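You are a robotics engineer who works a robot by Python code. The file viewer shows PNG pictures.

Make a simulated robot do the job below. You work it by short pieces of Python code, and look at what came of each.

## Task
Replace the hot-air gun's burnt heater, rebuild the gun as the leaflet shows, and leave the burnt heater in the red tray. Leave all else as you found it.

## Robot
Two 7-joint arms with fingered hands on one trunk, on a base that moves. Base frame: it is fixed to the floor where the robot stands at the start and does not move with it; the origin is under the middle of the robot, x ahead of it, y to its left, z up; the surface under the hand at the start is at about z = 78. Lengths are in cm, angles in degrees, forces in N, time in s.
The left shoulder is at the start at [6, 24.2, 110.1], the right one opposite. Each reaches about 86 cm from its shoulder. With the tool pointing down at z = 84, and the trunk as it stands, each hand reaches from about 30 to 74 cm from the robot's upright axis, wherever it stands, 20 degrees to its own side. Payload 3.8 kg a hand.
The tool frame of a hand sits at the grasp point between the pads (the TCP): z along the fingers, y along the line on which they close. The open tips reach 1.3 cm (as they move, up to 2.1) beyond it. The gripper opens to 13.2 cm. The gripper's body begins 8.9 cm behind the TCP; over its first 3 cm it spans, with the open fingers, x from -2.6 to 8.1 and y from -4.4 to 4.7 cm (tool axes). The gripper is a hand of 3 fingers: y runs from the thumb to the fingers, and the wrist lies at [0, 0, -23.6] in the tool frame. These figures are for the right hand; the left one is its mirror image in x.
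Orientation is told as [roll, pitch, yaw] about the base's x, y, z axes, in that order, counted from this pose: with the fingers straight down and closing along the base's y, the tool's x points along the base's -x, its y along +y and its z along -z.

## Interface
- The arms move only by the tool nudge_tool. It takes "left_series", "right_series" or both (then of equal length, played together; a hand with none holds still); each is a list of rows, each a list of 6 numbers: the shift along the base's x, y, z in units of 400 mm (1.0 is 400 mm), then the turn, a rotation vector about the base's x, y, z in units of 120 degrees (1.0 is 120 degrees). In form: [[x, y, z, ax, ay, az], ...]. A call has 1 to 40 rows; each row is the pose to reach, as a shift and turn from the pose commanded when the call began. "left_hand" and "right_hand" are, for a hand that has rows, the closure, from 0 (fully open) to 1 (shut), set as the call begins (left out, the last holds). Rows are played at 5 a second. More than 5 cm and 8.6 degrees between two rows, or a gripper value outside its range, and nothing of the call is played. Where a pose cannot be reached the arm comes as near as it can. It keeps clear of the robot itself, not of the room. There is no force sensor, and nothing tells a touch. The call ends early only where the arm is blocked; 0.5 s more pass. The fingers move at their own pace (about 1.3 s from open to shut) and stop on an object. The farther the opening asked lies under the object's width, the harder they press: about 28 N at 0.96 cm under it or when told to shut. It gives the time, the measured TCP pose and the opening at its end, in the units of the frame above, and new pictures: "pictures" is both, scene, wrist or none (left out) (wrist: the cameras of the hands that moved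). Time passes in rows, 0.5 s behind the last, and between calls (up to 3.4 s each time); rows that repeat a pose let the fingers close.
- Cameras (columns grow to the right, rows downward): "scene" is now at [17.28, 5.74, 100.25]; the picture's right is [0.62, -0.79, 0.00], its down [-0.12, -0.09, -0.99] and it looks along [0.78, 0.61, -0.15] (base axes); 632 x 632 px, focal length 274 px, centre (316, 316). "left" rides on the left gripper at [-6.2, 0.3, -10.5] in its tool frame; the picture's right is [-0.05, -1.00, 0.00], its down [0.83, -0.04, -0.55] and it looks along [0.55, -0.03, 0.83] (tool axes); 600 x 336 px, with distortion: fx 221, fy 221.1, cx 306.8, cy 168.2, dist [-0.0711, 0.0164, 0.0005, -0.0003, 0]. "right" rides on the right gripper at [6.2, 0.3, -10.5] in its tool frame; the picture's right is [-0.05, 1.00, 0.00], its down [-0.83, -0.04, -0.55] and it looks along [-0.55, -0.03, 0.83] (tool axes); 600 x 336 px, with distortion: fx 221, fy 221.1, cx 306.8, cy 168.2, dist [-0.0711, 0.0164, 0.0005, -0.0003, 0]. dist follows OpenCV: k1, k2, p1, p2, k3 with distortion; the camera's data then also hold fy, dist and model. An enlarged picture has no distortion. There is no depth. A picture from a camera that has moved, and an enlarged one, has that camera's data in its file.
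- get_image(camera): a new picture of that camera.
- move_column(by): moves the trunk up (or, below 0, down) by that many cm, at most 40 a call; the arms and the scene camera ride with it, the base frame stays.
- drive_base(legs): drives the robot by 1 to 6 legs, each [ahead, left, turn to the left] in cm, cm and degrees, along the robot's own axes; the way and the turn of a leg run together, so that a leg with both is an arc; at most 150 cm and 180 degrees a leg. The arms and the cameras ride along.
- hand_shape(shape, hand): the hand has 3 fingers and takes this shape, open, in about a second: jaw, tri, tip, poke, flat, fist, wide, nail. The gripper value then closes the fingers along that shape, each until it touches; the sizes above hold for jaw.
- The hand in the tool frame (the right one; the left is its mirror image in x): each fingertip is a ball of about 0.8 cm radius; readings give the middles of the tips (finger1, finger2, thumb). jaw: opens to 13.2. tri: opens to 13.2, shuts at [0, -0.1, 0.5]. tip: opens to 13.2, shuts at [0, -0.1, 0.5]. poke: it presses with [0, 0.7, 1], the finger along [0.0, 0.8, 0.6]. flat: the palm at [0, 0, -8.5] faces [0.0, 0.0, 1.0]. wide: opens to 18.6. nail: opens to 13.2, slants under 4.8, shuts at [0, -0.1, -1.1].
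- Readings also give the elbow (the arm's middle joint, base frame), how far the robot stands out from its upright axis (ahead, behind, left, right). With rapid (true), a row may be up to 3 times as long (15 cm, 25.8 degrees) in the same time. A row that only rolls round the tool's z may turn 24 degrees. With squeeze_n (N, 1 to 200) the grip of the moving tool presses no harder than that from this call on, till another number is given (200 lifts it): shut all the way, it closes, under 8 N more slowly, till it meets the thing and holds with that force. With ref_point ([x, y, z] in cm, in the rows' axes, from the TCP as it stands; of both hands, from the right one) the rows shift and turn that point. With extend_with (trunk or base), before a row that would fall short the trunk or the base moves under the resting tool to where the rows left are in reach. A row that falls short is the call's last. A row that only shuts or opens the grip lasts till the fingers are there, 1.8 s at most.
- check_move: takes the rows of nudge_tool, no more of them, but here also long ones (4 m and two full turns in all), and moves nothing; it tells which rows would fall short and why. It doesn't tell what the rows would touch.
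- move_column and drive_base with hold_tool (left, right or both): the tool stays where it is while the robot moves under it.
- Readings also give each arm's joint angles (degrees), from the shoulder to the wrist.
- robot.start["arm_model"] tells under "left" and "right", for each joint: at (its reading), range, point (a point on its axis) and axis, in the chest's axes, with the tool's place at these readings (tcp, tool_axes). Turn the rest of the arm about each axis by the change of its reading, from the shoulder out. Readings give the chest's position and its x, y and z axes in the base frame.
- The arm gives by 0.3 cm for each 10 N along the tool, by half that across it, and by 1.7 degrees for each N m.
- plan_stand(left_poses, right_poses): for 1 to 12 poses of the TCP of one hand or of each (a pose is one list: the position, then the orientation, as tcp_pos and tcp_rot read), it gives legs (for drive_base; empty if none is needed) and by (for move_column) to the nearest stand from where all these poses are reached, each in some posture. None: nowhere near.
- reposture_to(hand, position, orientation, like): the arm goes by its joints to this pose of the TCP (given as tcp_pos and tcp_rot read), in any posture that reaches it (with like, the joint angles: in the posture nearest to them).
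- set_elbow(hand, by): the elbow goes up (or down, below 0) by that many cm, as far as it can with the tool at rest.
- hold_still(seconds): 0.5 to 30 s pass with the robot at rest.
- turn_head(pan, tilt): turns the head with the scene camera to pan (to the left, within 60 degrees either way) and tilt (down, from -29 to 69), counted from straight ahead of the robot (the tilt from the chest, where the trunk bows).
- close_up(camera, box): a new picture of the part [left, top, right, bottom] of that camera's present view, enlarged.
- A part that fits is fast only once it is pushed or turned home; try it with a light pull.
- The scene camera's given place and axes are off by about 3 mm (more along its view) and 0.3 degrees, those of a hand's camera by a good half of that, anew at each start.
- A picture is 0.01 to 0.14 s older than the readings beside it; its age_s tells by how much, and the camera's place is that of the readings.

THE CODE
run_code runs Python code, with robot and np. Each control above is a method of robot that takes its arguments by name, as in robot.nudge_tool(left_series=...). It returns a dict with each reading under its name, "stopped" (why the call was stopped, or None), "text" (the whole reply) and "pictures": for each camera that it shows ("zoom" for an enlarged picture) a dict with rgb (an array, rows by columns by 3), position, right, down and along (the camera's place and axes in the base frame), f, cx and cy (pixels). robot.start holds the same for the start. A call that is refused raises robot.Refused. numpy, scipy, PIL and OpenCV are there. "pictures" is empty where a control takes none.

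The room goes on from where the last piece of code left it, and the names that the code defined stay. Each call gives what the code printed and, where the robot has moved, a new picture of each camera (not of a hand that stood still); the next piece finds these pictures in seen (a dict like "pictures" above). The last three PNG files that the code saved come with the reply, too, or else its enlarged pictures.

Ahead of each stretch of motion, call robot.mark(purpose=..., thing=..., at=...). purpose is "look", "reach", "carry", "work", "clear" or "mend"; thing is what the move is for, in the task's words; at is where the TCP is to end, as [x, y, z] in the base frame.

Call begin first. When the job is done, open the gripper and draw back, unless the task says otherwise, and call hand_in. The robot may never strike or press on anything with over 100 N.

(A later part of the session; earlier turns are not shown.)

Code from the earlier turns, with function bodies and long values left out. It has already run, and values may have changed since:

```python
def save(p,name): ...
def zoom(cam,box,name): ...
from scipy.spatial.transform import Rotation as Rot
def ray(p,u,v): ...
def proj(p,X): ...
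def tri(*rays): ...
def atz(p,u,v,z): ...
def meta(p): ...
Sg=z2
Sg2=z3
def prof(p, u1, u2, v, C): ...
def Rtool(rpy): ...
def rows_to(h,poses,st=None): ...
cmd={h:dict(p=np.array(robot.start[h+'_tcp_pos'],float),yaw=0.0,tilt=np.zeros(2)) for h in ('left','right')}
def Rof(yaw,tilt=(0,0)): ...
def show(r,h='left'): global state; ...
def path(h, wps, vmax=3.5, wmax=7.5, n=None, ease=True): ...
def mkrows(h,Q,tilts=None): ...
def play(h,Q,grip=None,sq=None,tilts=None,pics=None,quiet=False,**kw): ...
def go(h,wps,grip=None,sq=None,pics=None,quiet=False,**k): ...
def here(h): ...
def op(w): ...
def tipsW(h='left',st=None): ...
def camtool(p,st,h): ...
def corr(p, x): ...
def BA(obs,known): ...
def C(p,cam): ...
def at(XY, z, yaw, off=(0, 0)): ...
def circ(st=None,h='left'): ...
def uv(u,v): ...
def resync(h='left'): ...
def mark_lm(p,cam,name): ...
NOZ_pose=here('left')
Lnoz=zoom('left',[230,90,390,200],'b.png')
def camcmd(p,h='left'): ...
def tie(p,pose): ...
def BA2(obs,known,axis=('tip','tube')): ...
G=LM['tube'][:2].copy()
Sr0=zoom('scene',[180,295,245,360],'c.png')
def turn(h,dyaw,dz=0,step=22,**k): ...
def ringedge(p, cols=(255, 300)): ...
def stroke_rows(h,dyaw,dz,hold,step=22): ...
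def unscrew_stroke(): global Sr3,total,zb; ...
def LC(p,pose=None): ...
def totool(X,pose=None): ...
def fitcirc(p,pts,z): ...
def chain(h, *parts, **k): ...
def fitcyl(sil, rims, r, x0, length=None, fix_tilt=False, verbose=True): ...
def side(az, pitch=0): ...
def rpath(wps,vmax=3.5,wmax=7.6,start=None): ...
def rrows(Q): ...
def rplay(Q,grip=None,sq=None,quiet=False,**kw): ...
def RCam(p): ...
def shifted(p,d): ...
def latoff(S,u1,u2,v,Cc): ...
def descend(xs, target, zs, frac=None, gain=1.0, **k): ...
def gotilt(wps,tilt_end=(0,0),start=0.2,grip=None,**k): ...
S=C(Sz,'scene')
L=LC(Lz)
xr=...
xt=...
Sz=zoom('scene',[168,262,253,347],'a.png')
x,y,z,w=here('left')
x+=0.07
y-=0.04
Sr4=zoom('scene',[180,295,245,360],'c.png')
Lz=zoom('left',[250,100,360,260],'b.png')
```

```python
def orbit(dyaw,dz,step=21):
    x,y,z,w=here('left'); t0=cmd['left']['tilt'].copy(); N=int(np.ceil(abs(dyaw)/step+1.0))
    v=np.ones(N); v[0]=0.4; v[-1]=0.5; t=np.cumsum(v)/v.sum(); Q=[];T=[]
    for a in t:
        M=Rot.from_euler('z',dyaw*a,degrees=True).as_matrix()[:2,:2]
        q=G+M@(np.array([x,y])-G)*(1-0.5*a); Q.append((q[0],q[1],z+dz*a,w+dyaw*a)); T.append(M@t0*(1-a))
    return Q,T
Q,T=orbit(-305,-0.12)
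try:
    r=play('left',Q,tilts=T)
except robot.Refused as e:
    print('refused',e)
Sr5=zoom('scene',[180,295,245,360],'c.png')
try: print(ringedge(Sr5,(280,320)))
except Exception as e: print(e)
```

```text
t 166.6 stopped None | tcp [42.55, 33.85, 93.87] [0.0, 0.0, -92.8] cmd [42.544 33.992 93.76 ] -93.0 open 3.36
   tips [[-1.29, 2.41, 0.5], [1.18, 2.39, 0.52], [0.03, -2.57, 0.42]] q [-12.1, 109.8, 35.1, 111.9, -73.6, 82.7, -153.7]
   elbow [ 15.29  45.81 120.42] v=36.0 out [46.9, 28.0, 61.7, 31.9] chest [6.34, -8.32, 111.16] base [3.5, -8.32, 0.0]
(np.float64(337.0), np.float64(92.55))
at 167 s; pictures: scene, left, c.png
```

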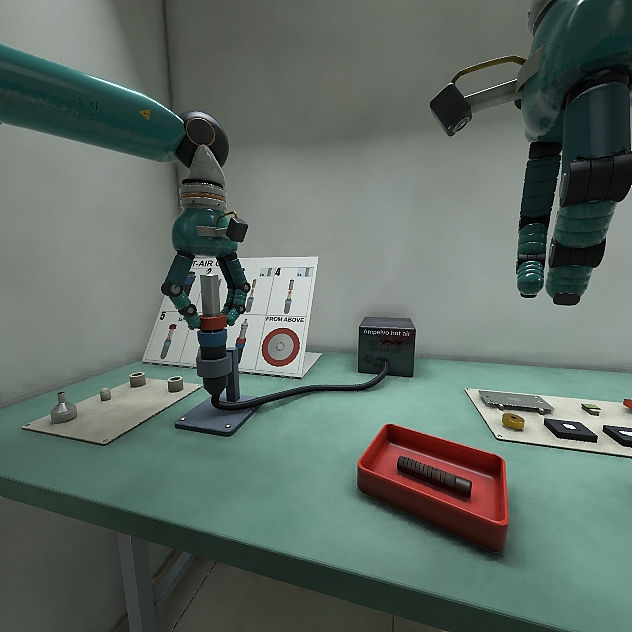

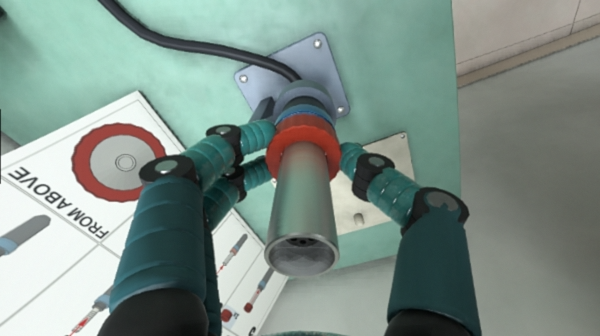

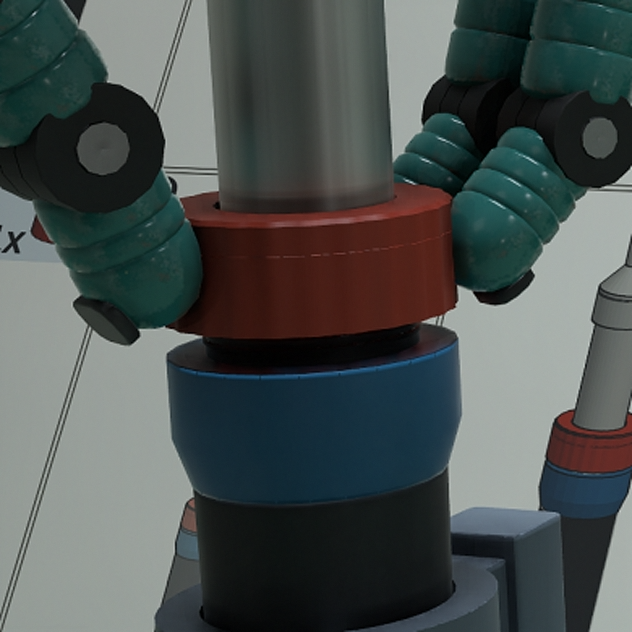

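```python
zb=92.55; done=305
def back_rows(dyaw,ztarget):
    Q=np.array(stroke_rows('left',dyaw,ztarget-cmd['left']['p'][2],2)); n=len(Q)
    f=np.clip((np.arange(n)-1)/(n-2),0,1)[:,None]; Q[:,:2]=Q[:,:2]*(1-f)+G*f
    return Q
for k in range(2):
    r=play('left',back_rows(305,zb+1.55),grip=op(5.3),quiet=True)
    if r['stopped']: break
    r=play('left',stroke_rows('left',-305,-0.127-0.05,3),grip=1.0,sq=25); done+=305
    Sr5=zoom('scene',[180,295,245,360],'c.png'); v,z=ringedge(Sr5); print(done,v,z,'sank',round(zb-z,3))
    d=zb-z; zb=z
    if r['stopped'] or not 0.08<d<0.18: break
Lr_a=zoom('left',[255,100,355,190],'b.png')
```

```text
t 176.0 stopped None | tcp [42.65, 33.93, 93.82] [0.2, -0.1, -93.1] cmd [42.579 34.016 93.923] -93.0 open 3.44
   tips [[-1.18, 2.28, 0.41], [1.21, 2.29, 0.5], [0.01, -2.66, 0.24]] q [7.1, 108.3, 17.2, 113.0, -74.0, 83.9, -153.6]
   elbow [ 15.26  45.95 119.72] v=36.1 out [47.0, 28.0, 62.0, 31.9] chest [6.37, -8.33, 111.07] base [3.5, -8.33, 0.0]
610 345.2 92.42 sank 0.13
t 185.5 stopped None | tcp [42.52, 33.94, 93.78] [-0.1, -0.2, -93.1] cmd [42.579 34.016 93.793] -93.0 open 3.34
   tips [[-1.22, 2.41, 0.48], [1.22, 2.37, 0.53], [0.01, -2.61, 0.37]] q [9.6, 109.3, 13.6, 113.0, -73.4, 83.0, -153.9]
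   elbow [ 15.39  45.84 120.2 ] v=36.0 out [47.0, 28.0, 61.9, 31.9] chest [6.33, -8.37, 111.26] base [3.5, -8.32, 0.0]
915 359.5 92.298 sank 0.122
at 185 s; pictures: scene, c.png, b.png
```

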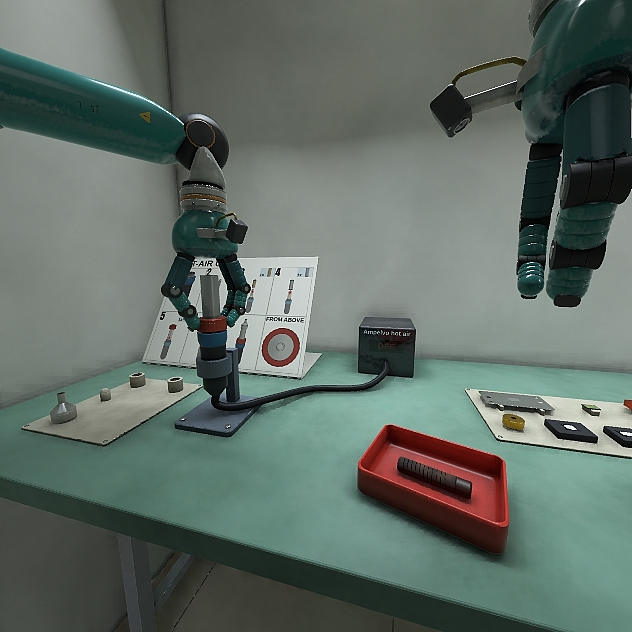

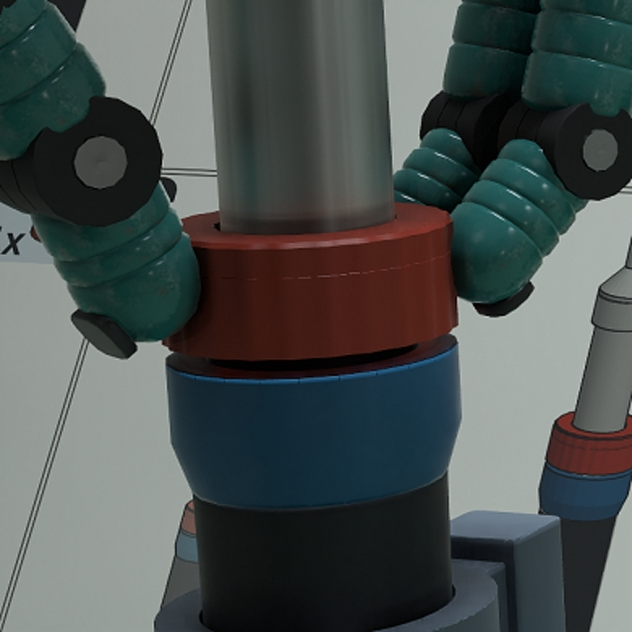

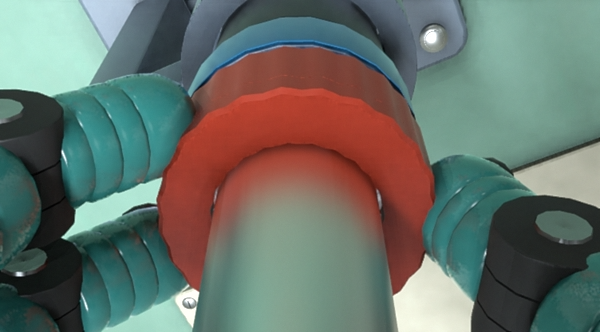

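```python
r=play('left',back_rows(305,zb+1.55),grip=op(5.3),quiet=True)
Q=stroke_rows('left',-160,-0.067-0.03,3)
r=play('left',Q,grip=1.0,sq=25); done+=160
Sr6=zoom('scene',[180,295,245,360],'c.png'); print(done,ringedge(Sr6))
Lr_a=zoom('left',[255,100,355,190],'a.png')
x,y,z,w=here('left')
r=play('left',[(x,y,z-0.002*k,w-d) for k,d in enumerate((4,10,16,22,28,34,38))]); done+=38
Sr7=zoom('scene',[180,295,245,360],'c.png'); print(done,ringedge(Sr7,(235,280)))
Lr_b=zoom('left',[255,100,355,190],'b.png')
```

```text
t 193.5 stopped None | tcp [42.7, 34.0, 93.65] [0.3, -0.1, 52.3] cmd [42.579 34.016 93.751] 52.0 open 3.45
   tips [[-1.25, 2.39, 0.55], [1.26, 2.35, 0.49], [-0.06, -2.62, 0.33]] q [14.5, 110.1, 8.1, 113.2, -73.1, 82.3, -8.6]
   elbow [ 15.42  45.67 120.81] v=35.8 out [47.0, 28.0, 61.7, 31.9] chest [6.36, -8.43, 111.22] base [3.5, -8.33, 0.0]
1075 (np.float64(365.2), np.float64(92.221))
t 195.3 stopped None | tcp [42.11, 33.87, 93.65] [0.2, 0.4, 14.7] cmd [42.579 34.016 93.739] 14.0 open 3.44
   tips [[-1.2, 2.52, 0.48], [1.26, 2.04, 0.4], [-0.06, -2.48, 0.26]] q [13.1, 108.7, 10.4, 113.7, -73.7, 83.8, -45.5]
   elbow [ 15.29  45.96 119.87] v=36.1 out [47.4, 28.0, 61.9, 31.9] chest [6.2, -8.28, 111.23] base [3.49, -8.32, 0.0]
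1113 (np.float64(365.0), np.float64(92.224))
at 195 s; pictures: scene, left, a.png, c.png, b.png
```

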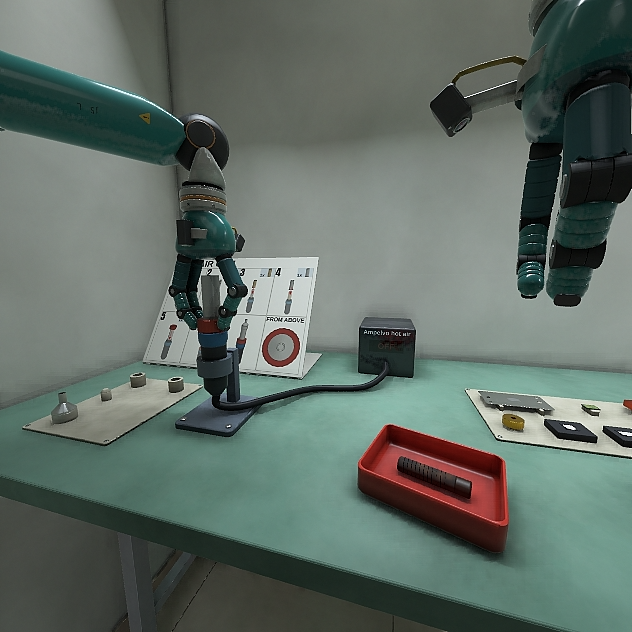

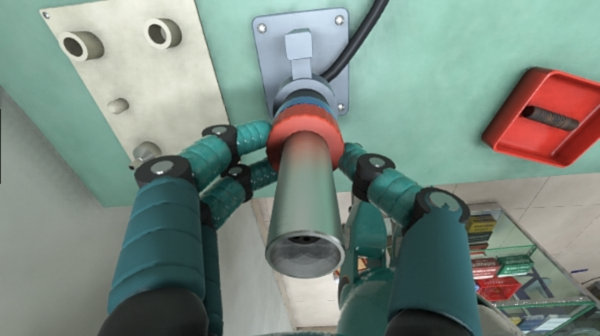

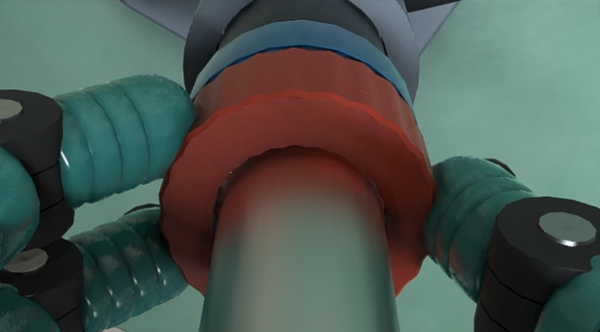

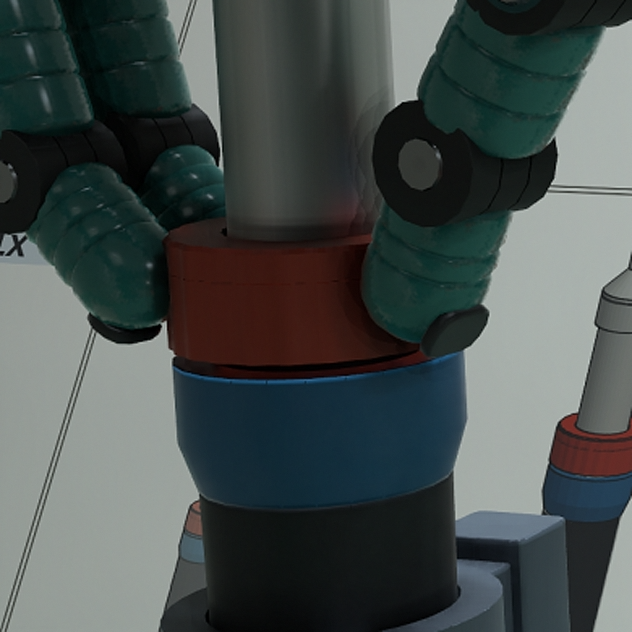

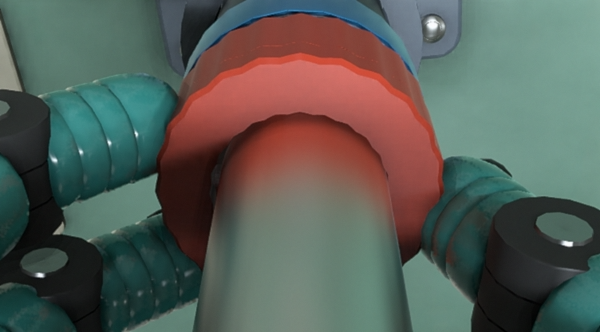

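```python
NZ=atz(LC(Lnoz,NOZ_pose),276.5,287,82.62)[:2]; print(NZ)
x,y,z,w=here('left')
robot.mark(purpose='clear',thing='red ring',at=[x,y,102.5])
r=play('left',[here('left')],grip=op(5.4),quiet=True)
robot.mark(purpose='reach',thing='nozzle',at=[NZ[0],NZ[1],79.95])
r=go('left',[(x,y,102.5,16),(39,37.8,103,20),(30,48.8,92,28),(NZ[0],NZ[1],85.2,30)],vmax=3.2)
Lz=zoom('left',[255,75,355,175],'a.png')
Sz=zoom('scene',[30,375,100,445],'b.png')
St=zoom('scene',[180,295,245,360],'c.png'); print(ringedge(St),ringedge(Sr0))
```

```text
[27.622 51.683]
t 200.1 stopped None | tcp [27.67, 51.62, 85.19] [-0.2, 0.0, 29.9] cmd [27.622 51.683 85.2  ] 30.0 open 5.31
   tips [[-1.15, 3.47, 0.51], [1.15, 3.54, 0.5], [0.01, -3.66, 0.4]] q [-31.2, 71.6, 52.2, 107.8, -95.4, 92.2, -64.1]
   elbow [ -1.69  46.74 107.62] v=43.6 out [47.0, 28.0, 67.0, 31.9] chest [6.32, -8.36, 111.47] base [3.5, -8.32, 0.0]
(np.float64(268.6), np.float64(93.855)) (np.float64(362.2), np.float64(92.22))
at 200 s; pictures: scene, left, a.png, b.png, c.png
```

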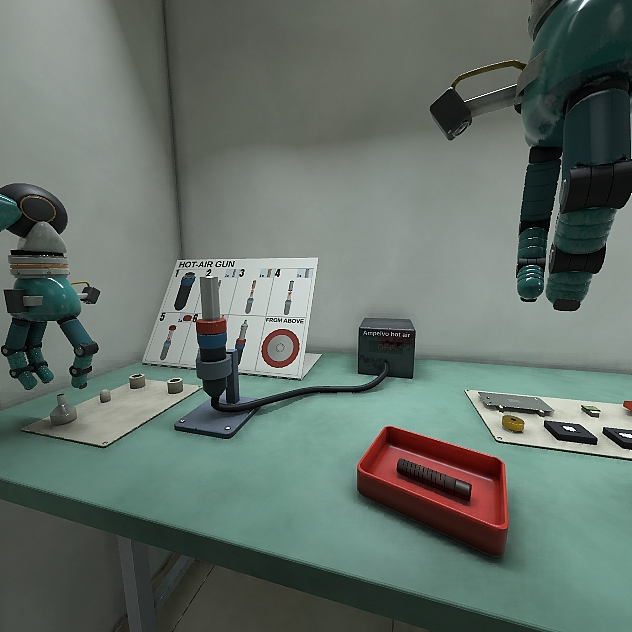

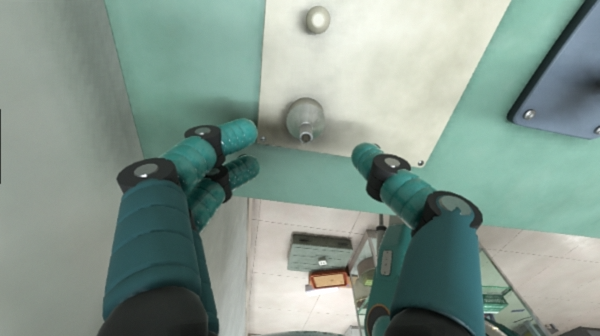

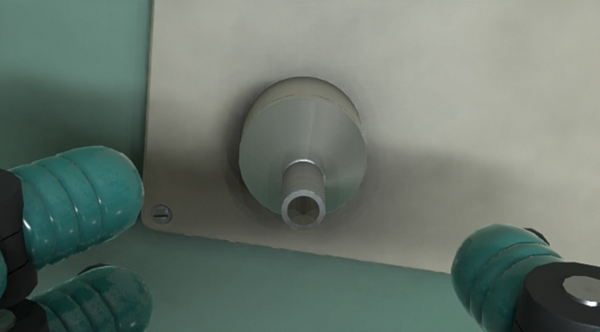

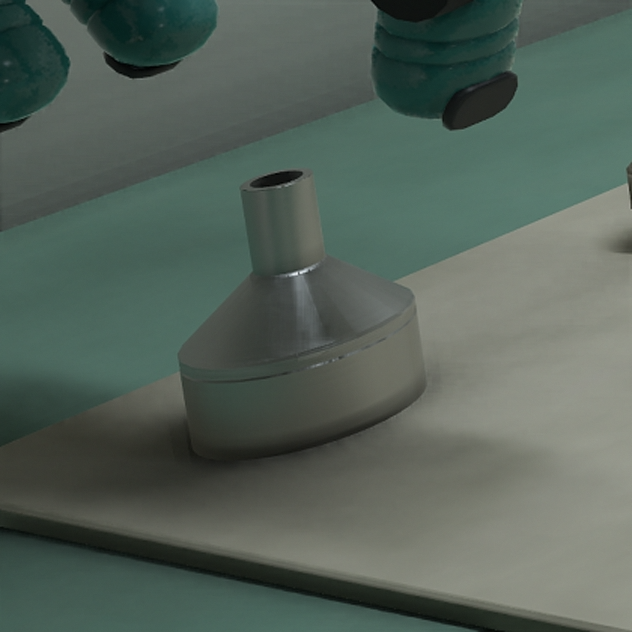

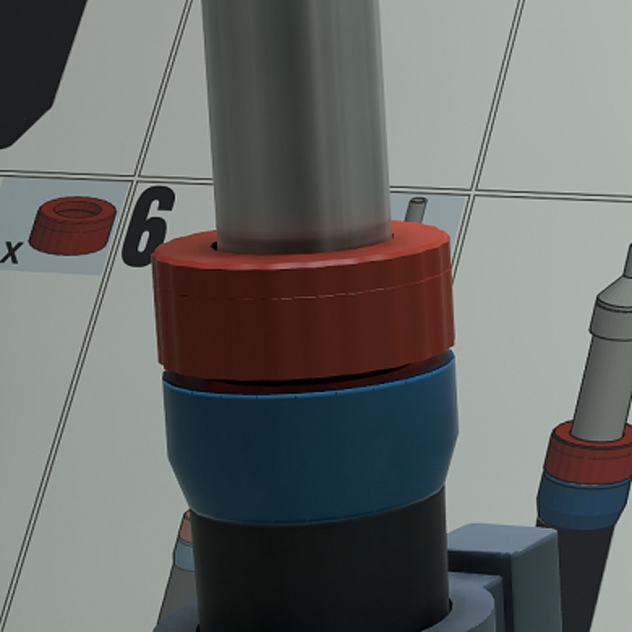

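```python
NZ=atz(LC(Lz),303,209.5,82.62)[:2]; print(NZ,prof(C(Sz,'scene'),240,313,180,NZ))
r=go('left',[at(NZ,79.96,30,(0.0,0.13))],vmax=2.2,quiet=True)
r=play('left',[here('left')],grip=1.0,sq=25)
c_,d_=circ(); print(c_,d_)
x,y,z,w=here('left')
a=at(G,0,20,(-0.03,0.17))
robot.mark(purpose='carry',thing='nozzle onto the tube',at=[a[0],a[1],100.4])
r=go('left',[(x,y,82.3,30),(x+1.5,y-1.6,91,28),(38,39.3,101.8,22),(41.8,34.8,103.4,20),(a[0],a[1],102.35,20)],vmax=3.2)
print(circ())
Sz=zoom('scene',[170,228,245,303],'a.png')
Lz=zoom('left',[262,85,348,200],'b.png')
Lz2=zoom('left',[270,70,340,140],'c.png')
```

```text
[27.574 51.629] dia 0.87 off 0.02 z 82.57
t 203.5 stopped None | tcp [27.66, 51.44, 79.92] [-0.2, -0.1, 29.9] cmd [27.639 51.517 79.96 ] 30.0 open 2.21
   tips [[-1.19, 2.14, 0.49], [1.21, 1.84, 0.47], [-0.04, -1.58, 0.32]] q [-28.8, 70.4, 42.4, 106.9, -99.6, 85.3, -64.1]
   elbow [ -1.97  46.59 106.76] v=43.6 out [47.0, 28.0, 66.1, 31.9] chest [6.32, -8.37, 111.47] base [3.5, -8.32, 0.0]
[-0.187  0.412] 2.395352110045291
t 206.8 stopped None | tcp [42.58, 33.91, 102.32] [-0.1, 0.2, 20.1] cmd [ 42.609  33.846 102.35 ] 20.0 open 2.21
   tips [[-1.19, 2.14, 0.49], [1.21, 1.84, 0.47], [-0.04, -1.58, 0.32]] q [-28.1, 110.9, 63.8, 105.6, -69.1, 95.9, -41.5]
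   elbow [ 15.16  45.59 121.96] v=35.8 out [47.6, 28.0, 61.1, 31.9] chest [6.27, -8.34, 111.41] base [3.5, -8.32, 0.0]
(array([-0.187,  0.412]), np.float64(2.395352110045291))
at 207 s; pictures: scene, left, a.png, b.png, c.png
```

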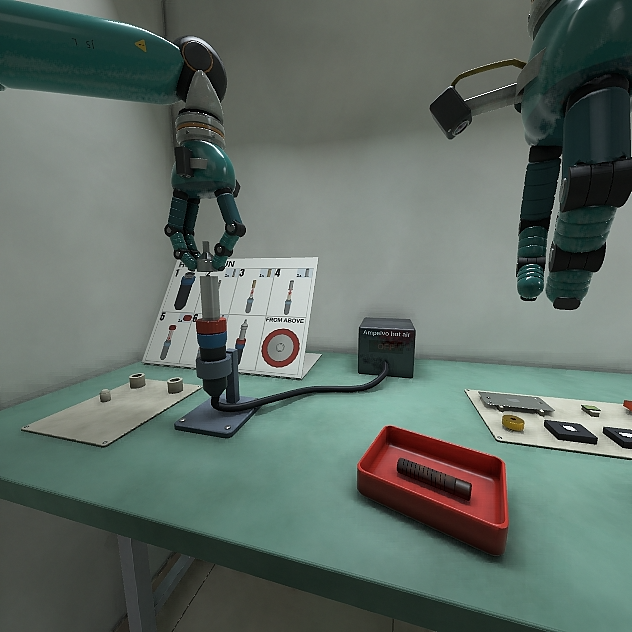

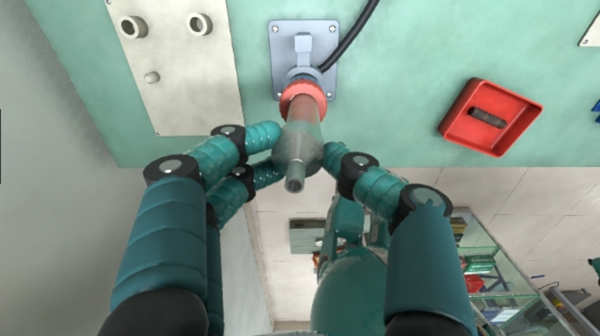

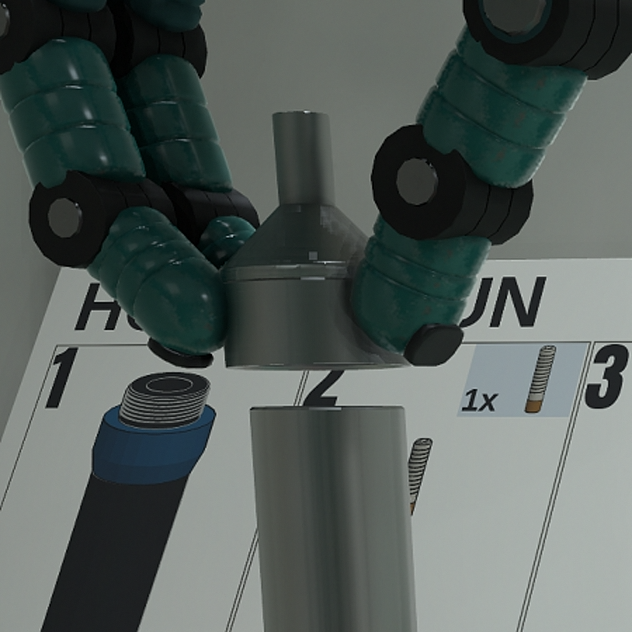

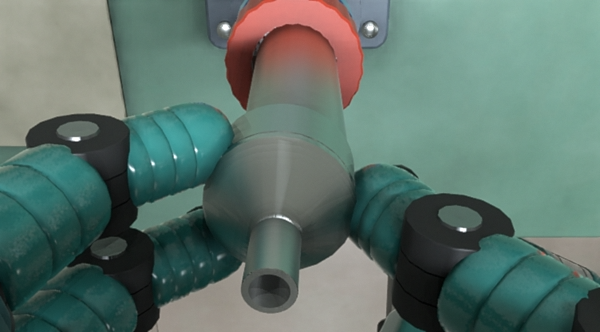

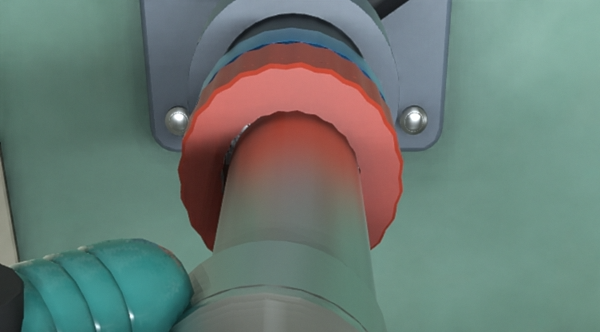

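```python
L2_=LC(Lz2); L1_=LC(Lz); S=C(Sz,'scene')
cb,db=fitcirc(L2_,[(179,168),(190,215),(207,243),(378,243),(397,205),(403,165),(385,110),(292,64),(200,108)],93.9); print('ring',cb,db)
dL=G-cb; L2s=shifted(L2_,dL);L1s=shifted(L1_,dL); Ss=S
print(prof(S,249,404,408,G),prof(S,263,416,625,G))
xt=fitcyl([(Ss,q) for q in [(249,408),(404,408),(263,625),(416,625)]]+[(L2s,q) for q in [(214,250),(371,255),(224,190),(363,190)]],[(Ss,(327,406.5),7.0,1.235)],1.235,[G[0],G[1],93.2],fix_tilt=True)
xn=fitcyl([(Ss,(222,278)),(Ss,(225,362))]+[(Ss,q,0.44) for q in [(273,114),(329,114),(278,200),(334,200)]],
  [(Ss,(300,363),0,1.47),(Ss,(301,111),4.25,0.44)]+[(L2s,q,0,1.47) for q in [(190,271),(230,247),(272,240),(320,251),(357,279)]]
  +[(L1s,q,4.25,0.44) for q in [(242,291),(297,291),(269,269),(269,313)]]+[(L1s,q,1.5,1.47) for q in [(203,198),(354,203)]],1.47,[G[0],G[1],100.85])
print('need',xt[:2]-xn[:2],xt[:2]-G)
```

```text
ring [42.489 34.045] 4.216062532862424
dia 2.48 off -0.00 z 100.20 dia 2.48 off -0.00 z 96.46
bottom [42.544 33.951 93.215] tilt deg [-0.  0.] res [ 0.01 -0.    0.01 -0.    0.    0.02  0.03  0.03  0.  ]
bottom [ 42.579  34.21  100.901] tilt deg [-0.015  1.33 ] res [-0.05  0.01 -0.01  0.01  0.01 -0.01  0.02 -0.04 -0.   -0.    0.    0.   -0.01 -0.   -0.01 -0.01  0.01  0.01 -0.01]
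need [-0.035 -0.259] [-0.035 -0.065]
at 207 s; pictures: none, as the robot has not moved
```

```python
robot.mark(purpose='work',thing='nozzle: push it home on the tube',at=[42.58,33.63,100.3])
r=descend(xn,xn[:2]+[-0.025,-0.245],[102.25,102.0,101.75,101.5,101.25,101.0],gain=0.9)
Sz=zoom('scene',[170,228,245,303],'a.png')
Lz=zoom('left',[262,85,348,200],'b.png')
```

```text
t 208.2 stopped None | tcp [42.73, 33.51, 101.09] [1.0, -0.3, 20.2] cmd [ 42.585  33.571 101.   ] 20.0 open 2.21
   tips [[-1.19, 2.14, 0.49], [1.21, 1.84, 0.47], [-0.04, -1.58, 0.32]] q [-28.7, 111.2, 62.6, 107.5, -70.5, 94.0, -40.2]
   elbow [ 15.36  45.4  121.85] v=35.6 out [47.6, 28.0, 61.1, 31.9] chest [6.25, -8.36, 111.41] base [3.5, -8.32, 0.0]
at 208 s; pictures: scene, left, a.png, b.png
```

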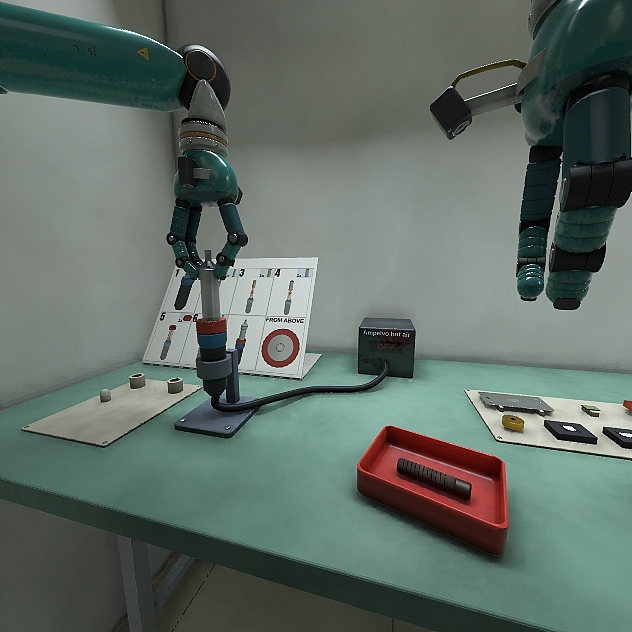

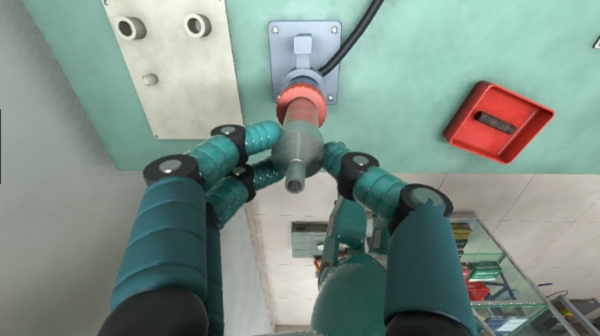

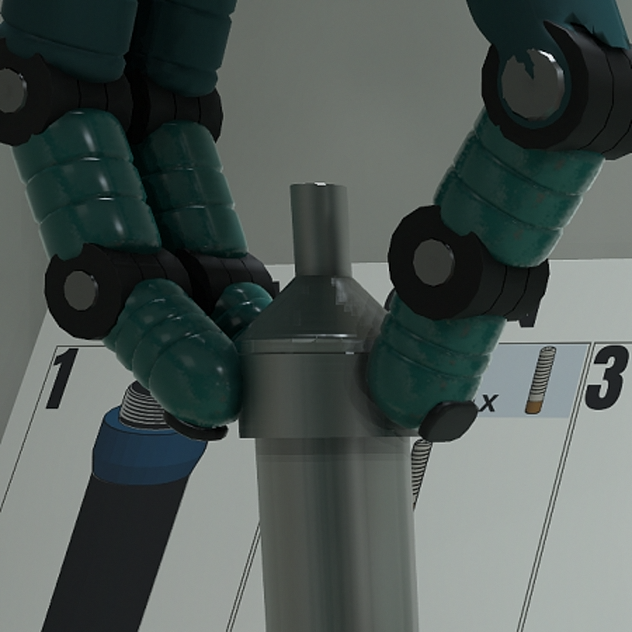

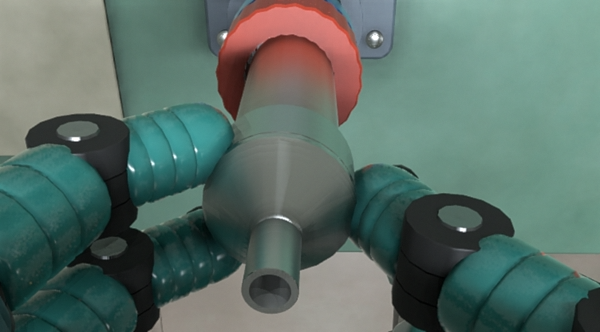

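```python
x,y,z,w=here('left'); x-=0.04; y+=0.03
r=play('left',[(x,y,zz,w) for zz in (100.8,100.55,100.3,100.05,99.85,99.85)])
Sn1=zoom('scene',[170,228,245,303],'a.png')
Lz=zoom('left',[262,85,348,200],'b.png')
def tipz(p,u0=290,u1=345):
    im=p['rgb'].astype(float).mean(2); col=im[:,312:332].mean(1); g=np.abs(np.diff(col)); i=150+np.argmax(g[150:270]); return i+0.5,prof(C(p,'scene'),u0,u1,i+0.5,G)
print(tipz(Sn1)); print('start tip',prof(C(Sg,'scene'),275,325,49,G),'start bottom',prof(C(Sg,'scene'),224,388,287,G))
```

```text
t 209.6 stopped None | tcp [42.59, 33.5, 100.05] [1.0, -0.4, 20.3] cmd [42.545 33.601 99.85 ] 20.0 open 2.22
   tips [[-1.22, 2.11, 0.42], [1.23, 1.8, 0.49], [-0.04, -1.58, 0.32]] q [-29.2, 110.9, 61.7, 108.4, -71.2, 92.5, -40.0]
   elbow [ 15.39  45.77 121.68] v=35.9 out [47.5, 28.0, 61.2, 31.9] chest [6.24, -8.37, 111.41] base [3.5, -8.32, 0.0]
(np.float64(238.5), 'dia 0.87 off -0.01 z 103.07')
start tip dia 0.89 off 0.01 z 103.10 start bottom dia 2.96 off 0.01 z 98.84
at 210 s; pictures: scene, left, a.png, b.png
```

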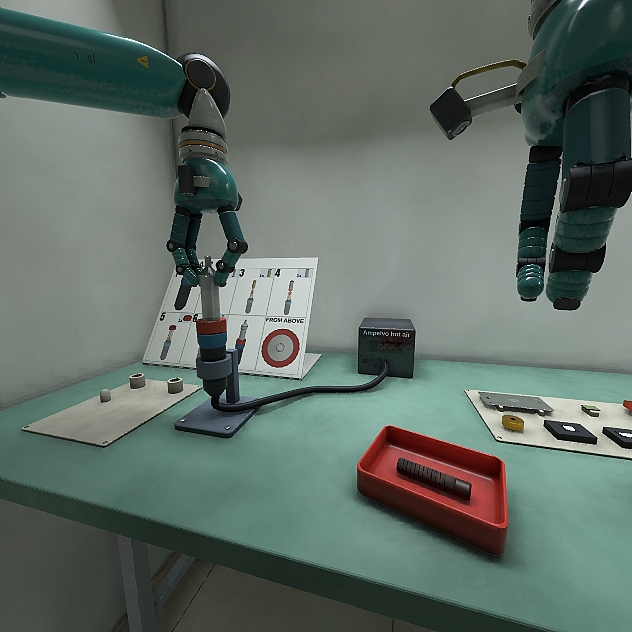

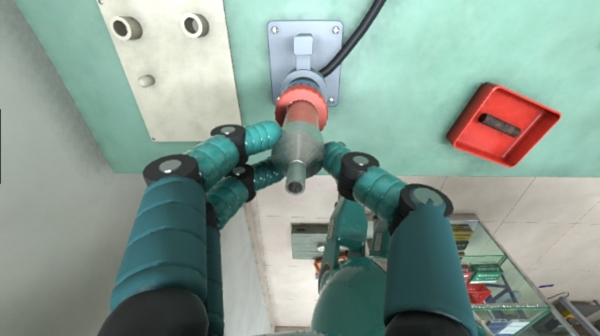

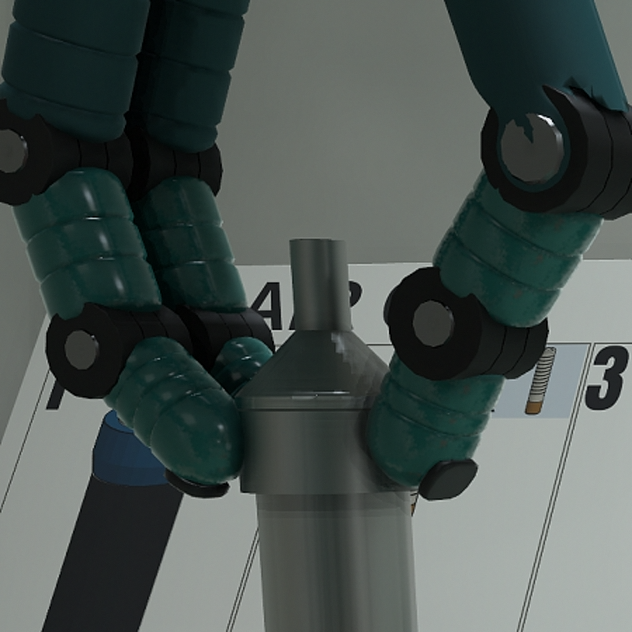

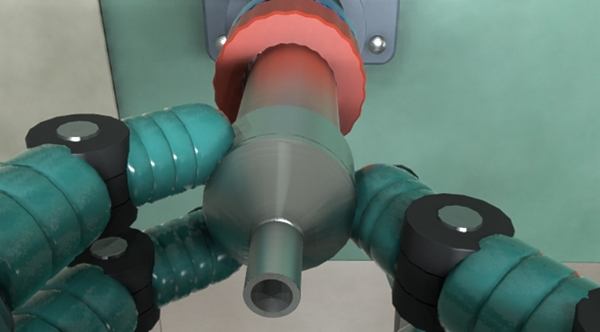

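```python
robot.mark(purpose='work',thing='nozzle: try it with a light pull',at=[x,y,100.42])
r=play('left',[(x,y,zz,w) for zz in (100.05,100.25,100.42,100.42)])
Sn2=zoom('scene',[170,228,245,303],'a.png'); print(tipz(Sn2))
Lz=zoom('left',[262,85,348,200],'b.png')
```

```text
t 210.5 stopped None | tcp [42.54, 33.64, 100.27] [1.0, -0.3, 20.2] cmd [ 42.545  33.601 100.42 ] 20.0 open 2.17
   tips [[-1.17, 2.06, 0.51], [1.23, 1.8, 0.49], [-0.02, -1.7, 0.47]] q [-28.8, 110.8, 61.7, 108.3, -70.9, 93.0, -40.1]
   elbow [ 15.38  45.4  121.55] v=35.6 out [47.5, 28.0, 61.3, 31.9] chest [6.3, -8.33, 111.39] base [3.5, -8.32, 0.0]
(np.float64(233.5), 'dia 0.87 off 0.02 z 103.10')
at 211 s; pictures: scene, a.png, b.png
```

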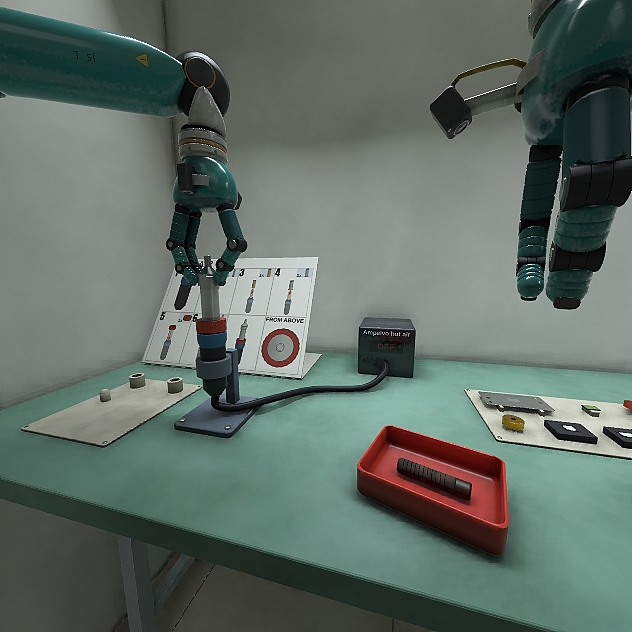

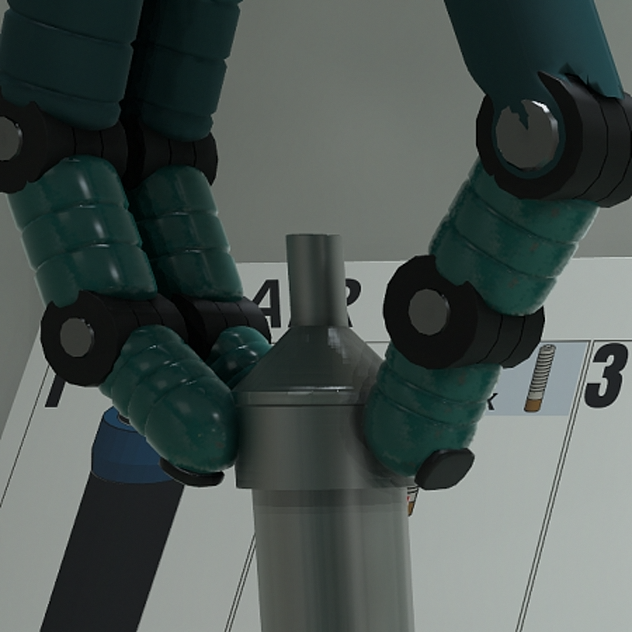

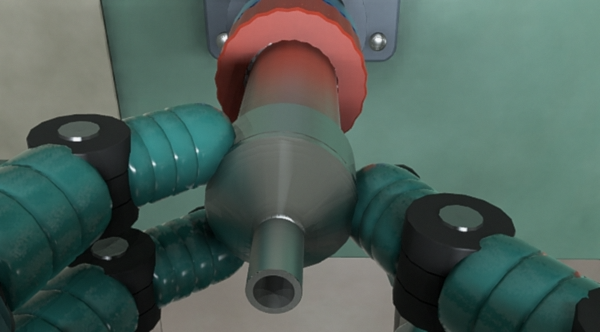

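```python
robot.mark(purpose='clear',thing='nozzle',at=[33,31,111])
r=play('left',[(x,y,100.2,w)]*3,grip=op(5.5),quiet=True)
r=gotilt([(x,y,106.5,20),(39,32.6,110,20),(33,31,111,20)],grip=0.0,vmax=3.2)
Sf=zoom('scene',[150,240,290,440],'a.png')
Sf2=zoom('scene',[170,245,255,345],'b.png')
Sf3=zoom('scene',[340,300,632,570],'c.png')
```

```text
t 213.6 stopped None | tcp [33.1, 31.01, 110.92] [-0.1, -0.1, 20.3] cmd [ 33.  31. 111.] 20.0 open 13.17
   tips [[-1.25, 7.38, 0.57], [1.19, 7.37, 0.54], [0.04, -7.52, 0.34]] q [-28.1, 103.5, 87.6, 116.4, -58.7, 115.0, -28.0]
   elbow [ 11.73  46.4  120.57] v=37.9 out [47.0, 28.0, 62.1, 31.9] chest [6.25, -8.33, 111.45] base [3.5, -8.32, 0.0]
at 214 s; pictures: scene, left, a.png, b.png, c.png
```

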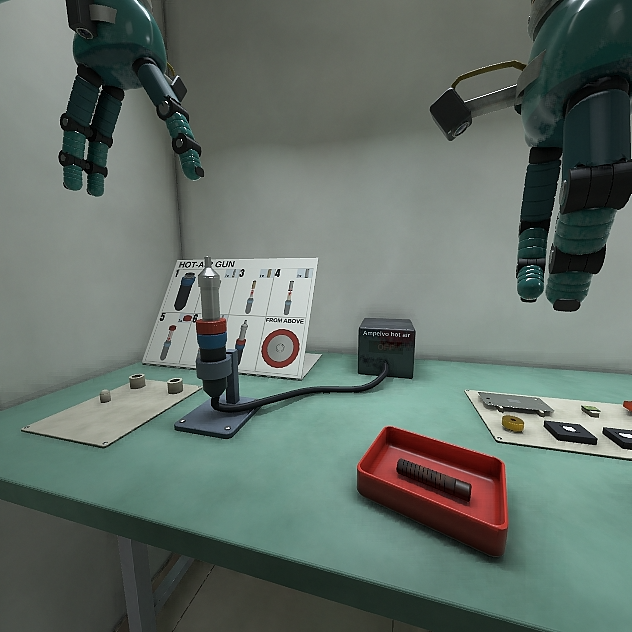

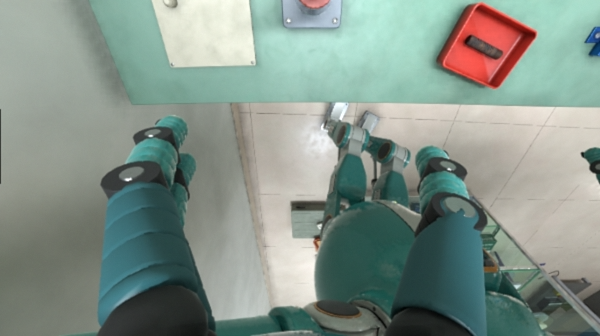

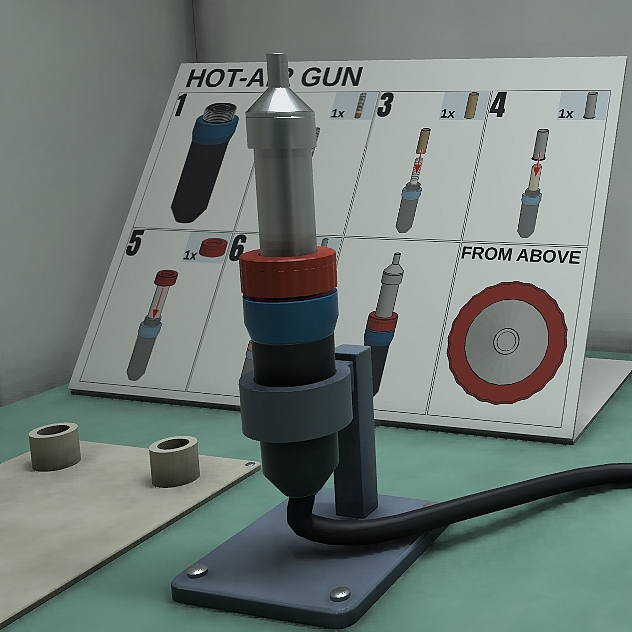

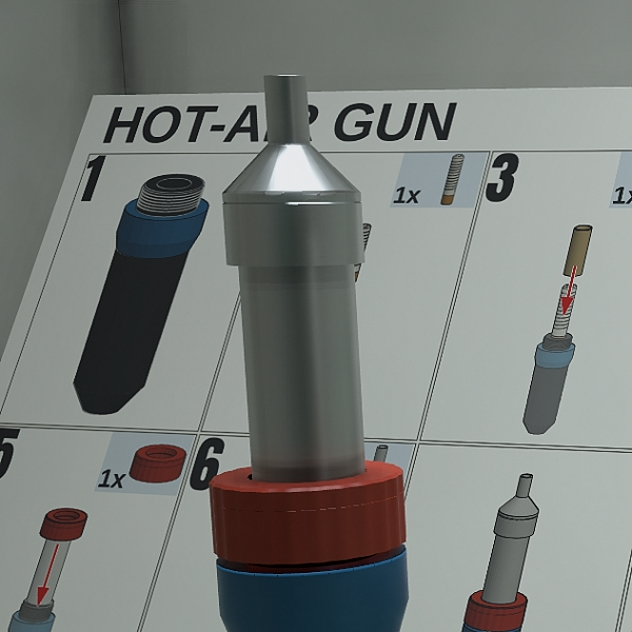

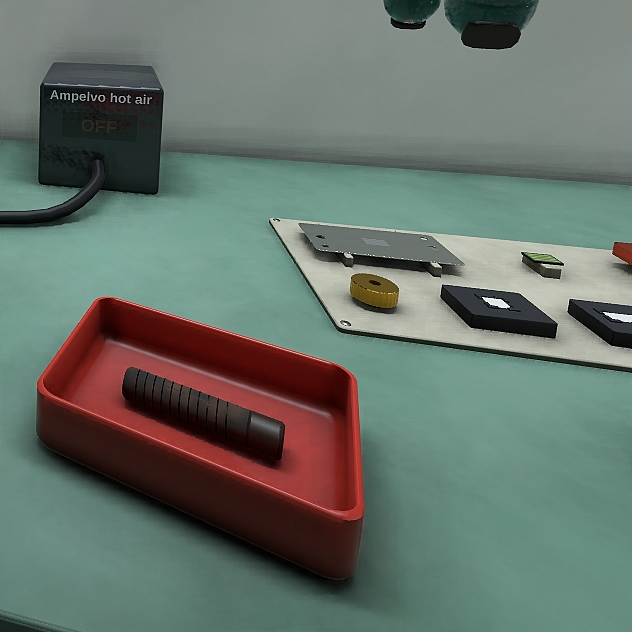

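```python
S=C(Sf2,'scene')
print('tip',prof(S,263,307,75,G),'nozzle rim',prof(S,226,365,263,G))
Sr8=zoom('scene',[180,297,245,362],'a.png'); 
print('ring rim',prof(S,214,407,548,G),'blue',prof(S,217,407,556,G))
print('start: ring',prof(C(Sg2,'scene'),202,431,197,G),'blue',prof(C(Sg2,'scene'),203,430,209,G))
```

```text
tip dia 0.93 off 0.00 z 103.06 nozzle rim dia 2.98 off 0.00 z 98.83
ring rim dia 4.24 off -0.02 z 92.15 blue dia 4.18 off 0.00 z 91.96
start: ring dia 4.24 off 0.02 z 92.19 blue dia 4.21 off 0.02 z 91.96
at 214 s; pictures: a.png
```

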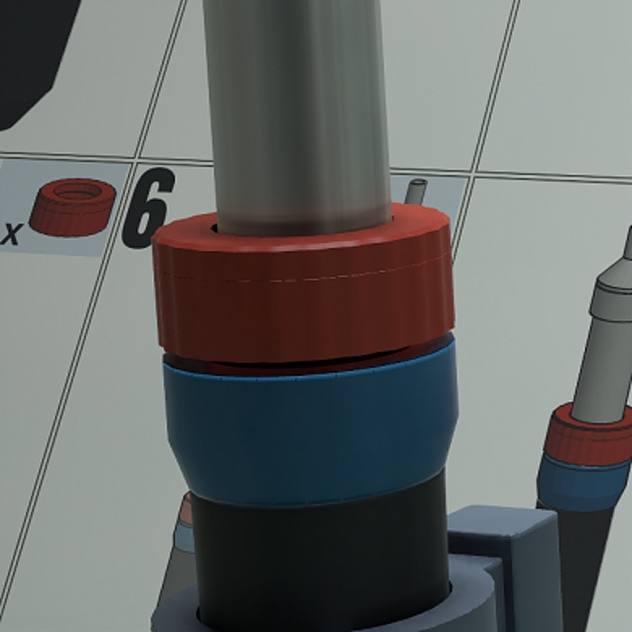

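Request:
hand_in()

```text
Handed in.
```

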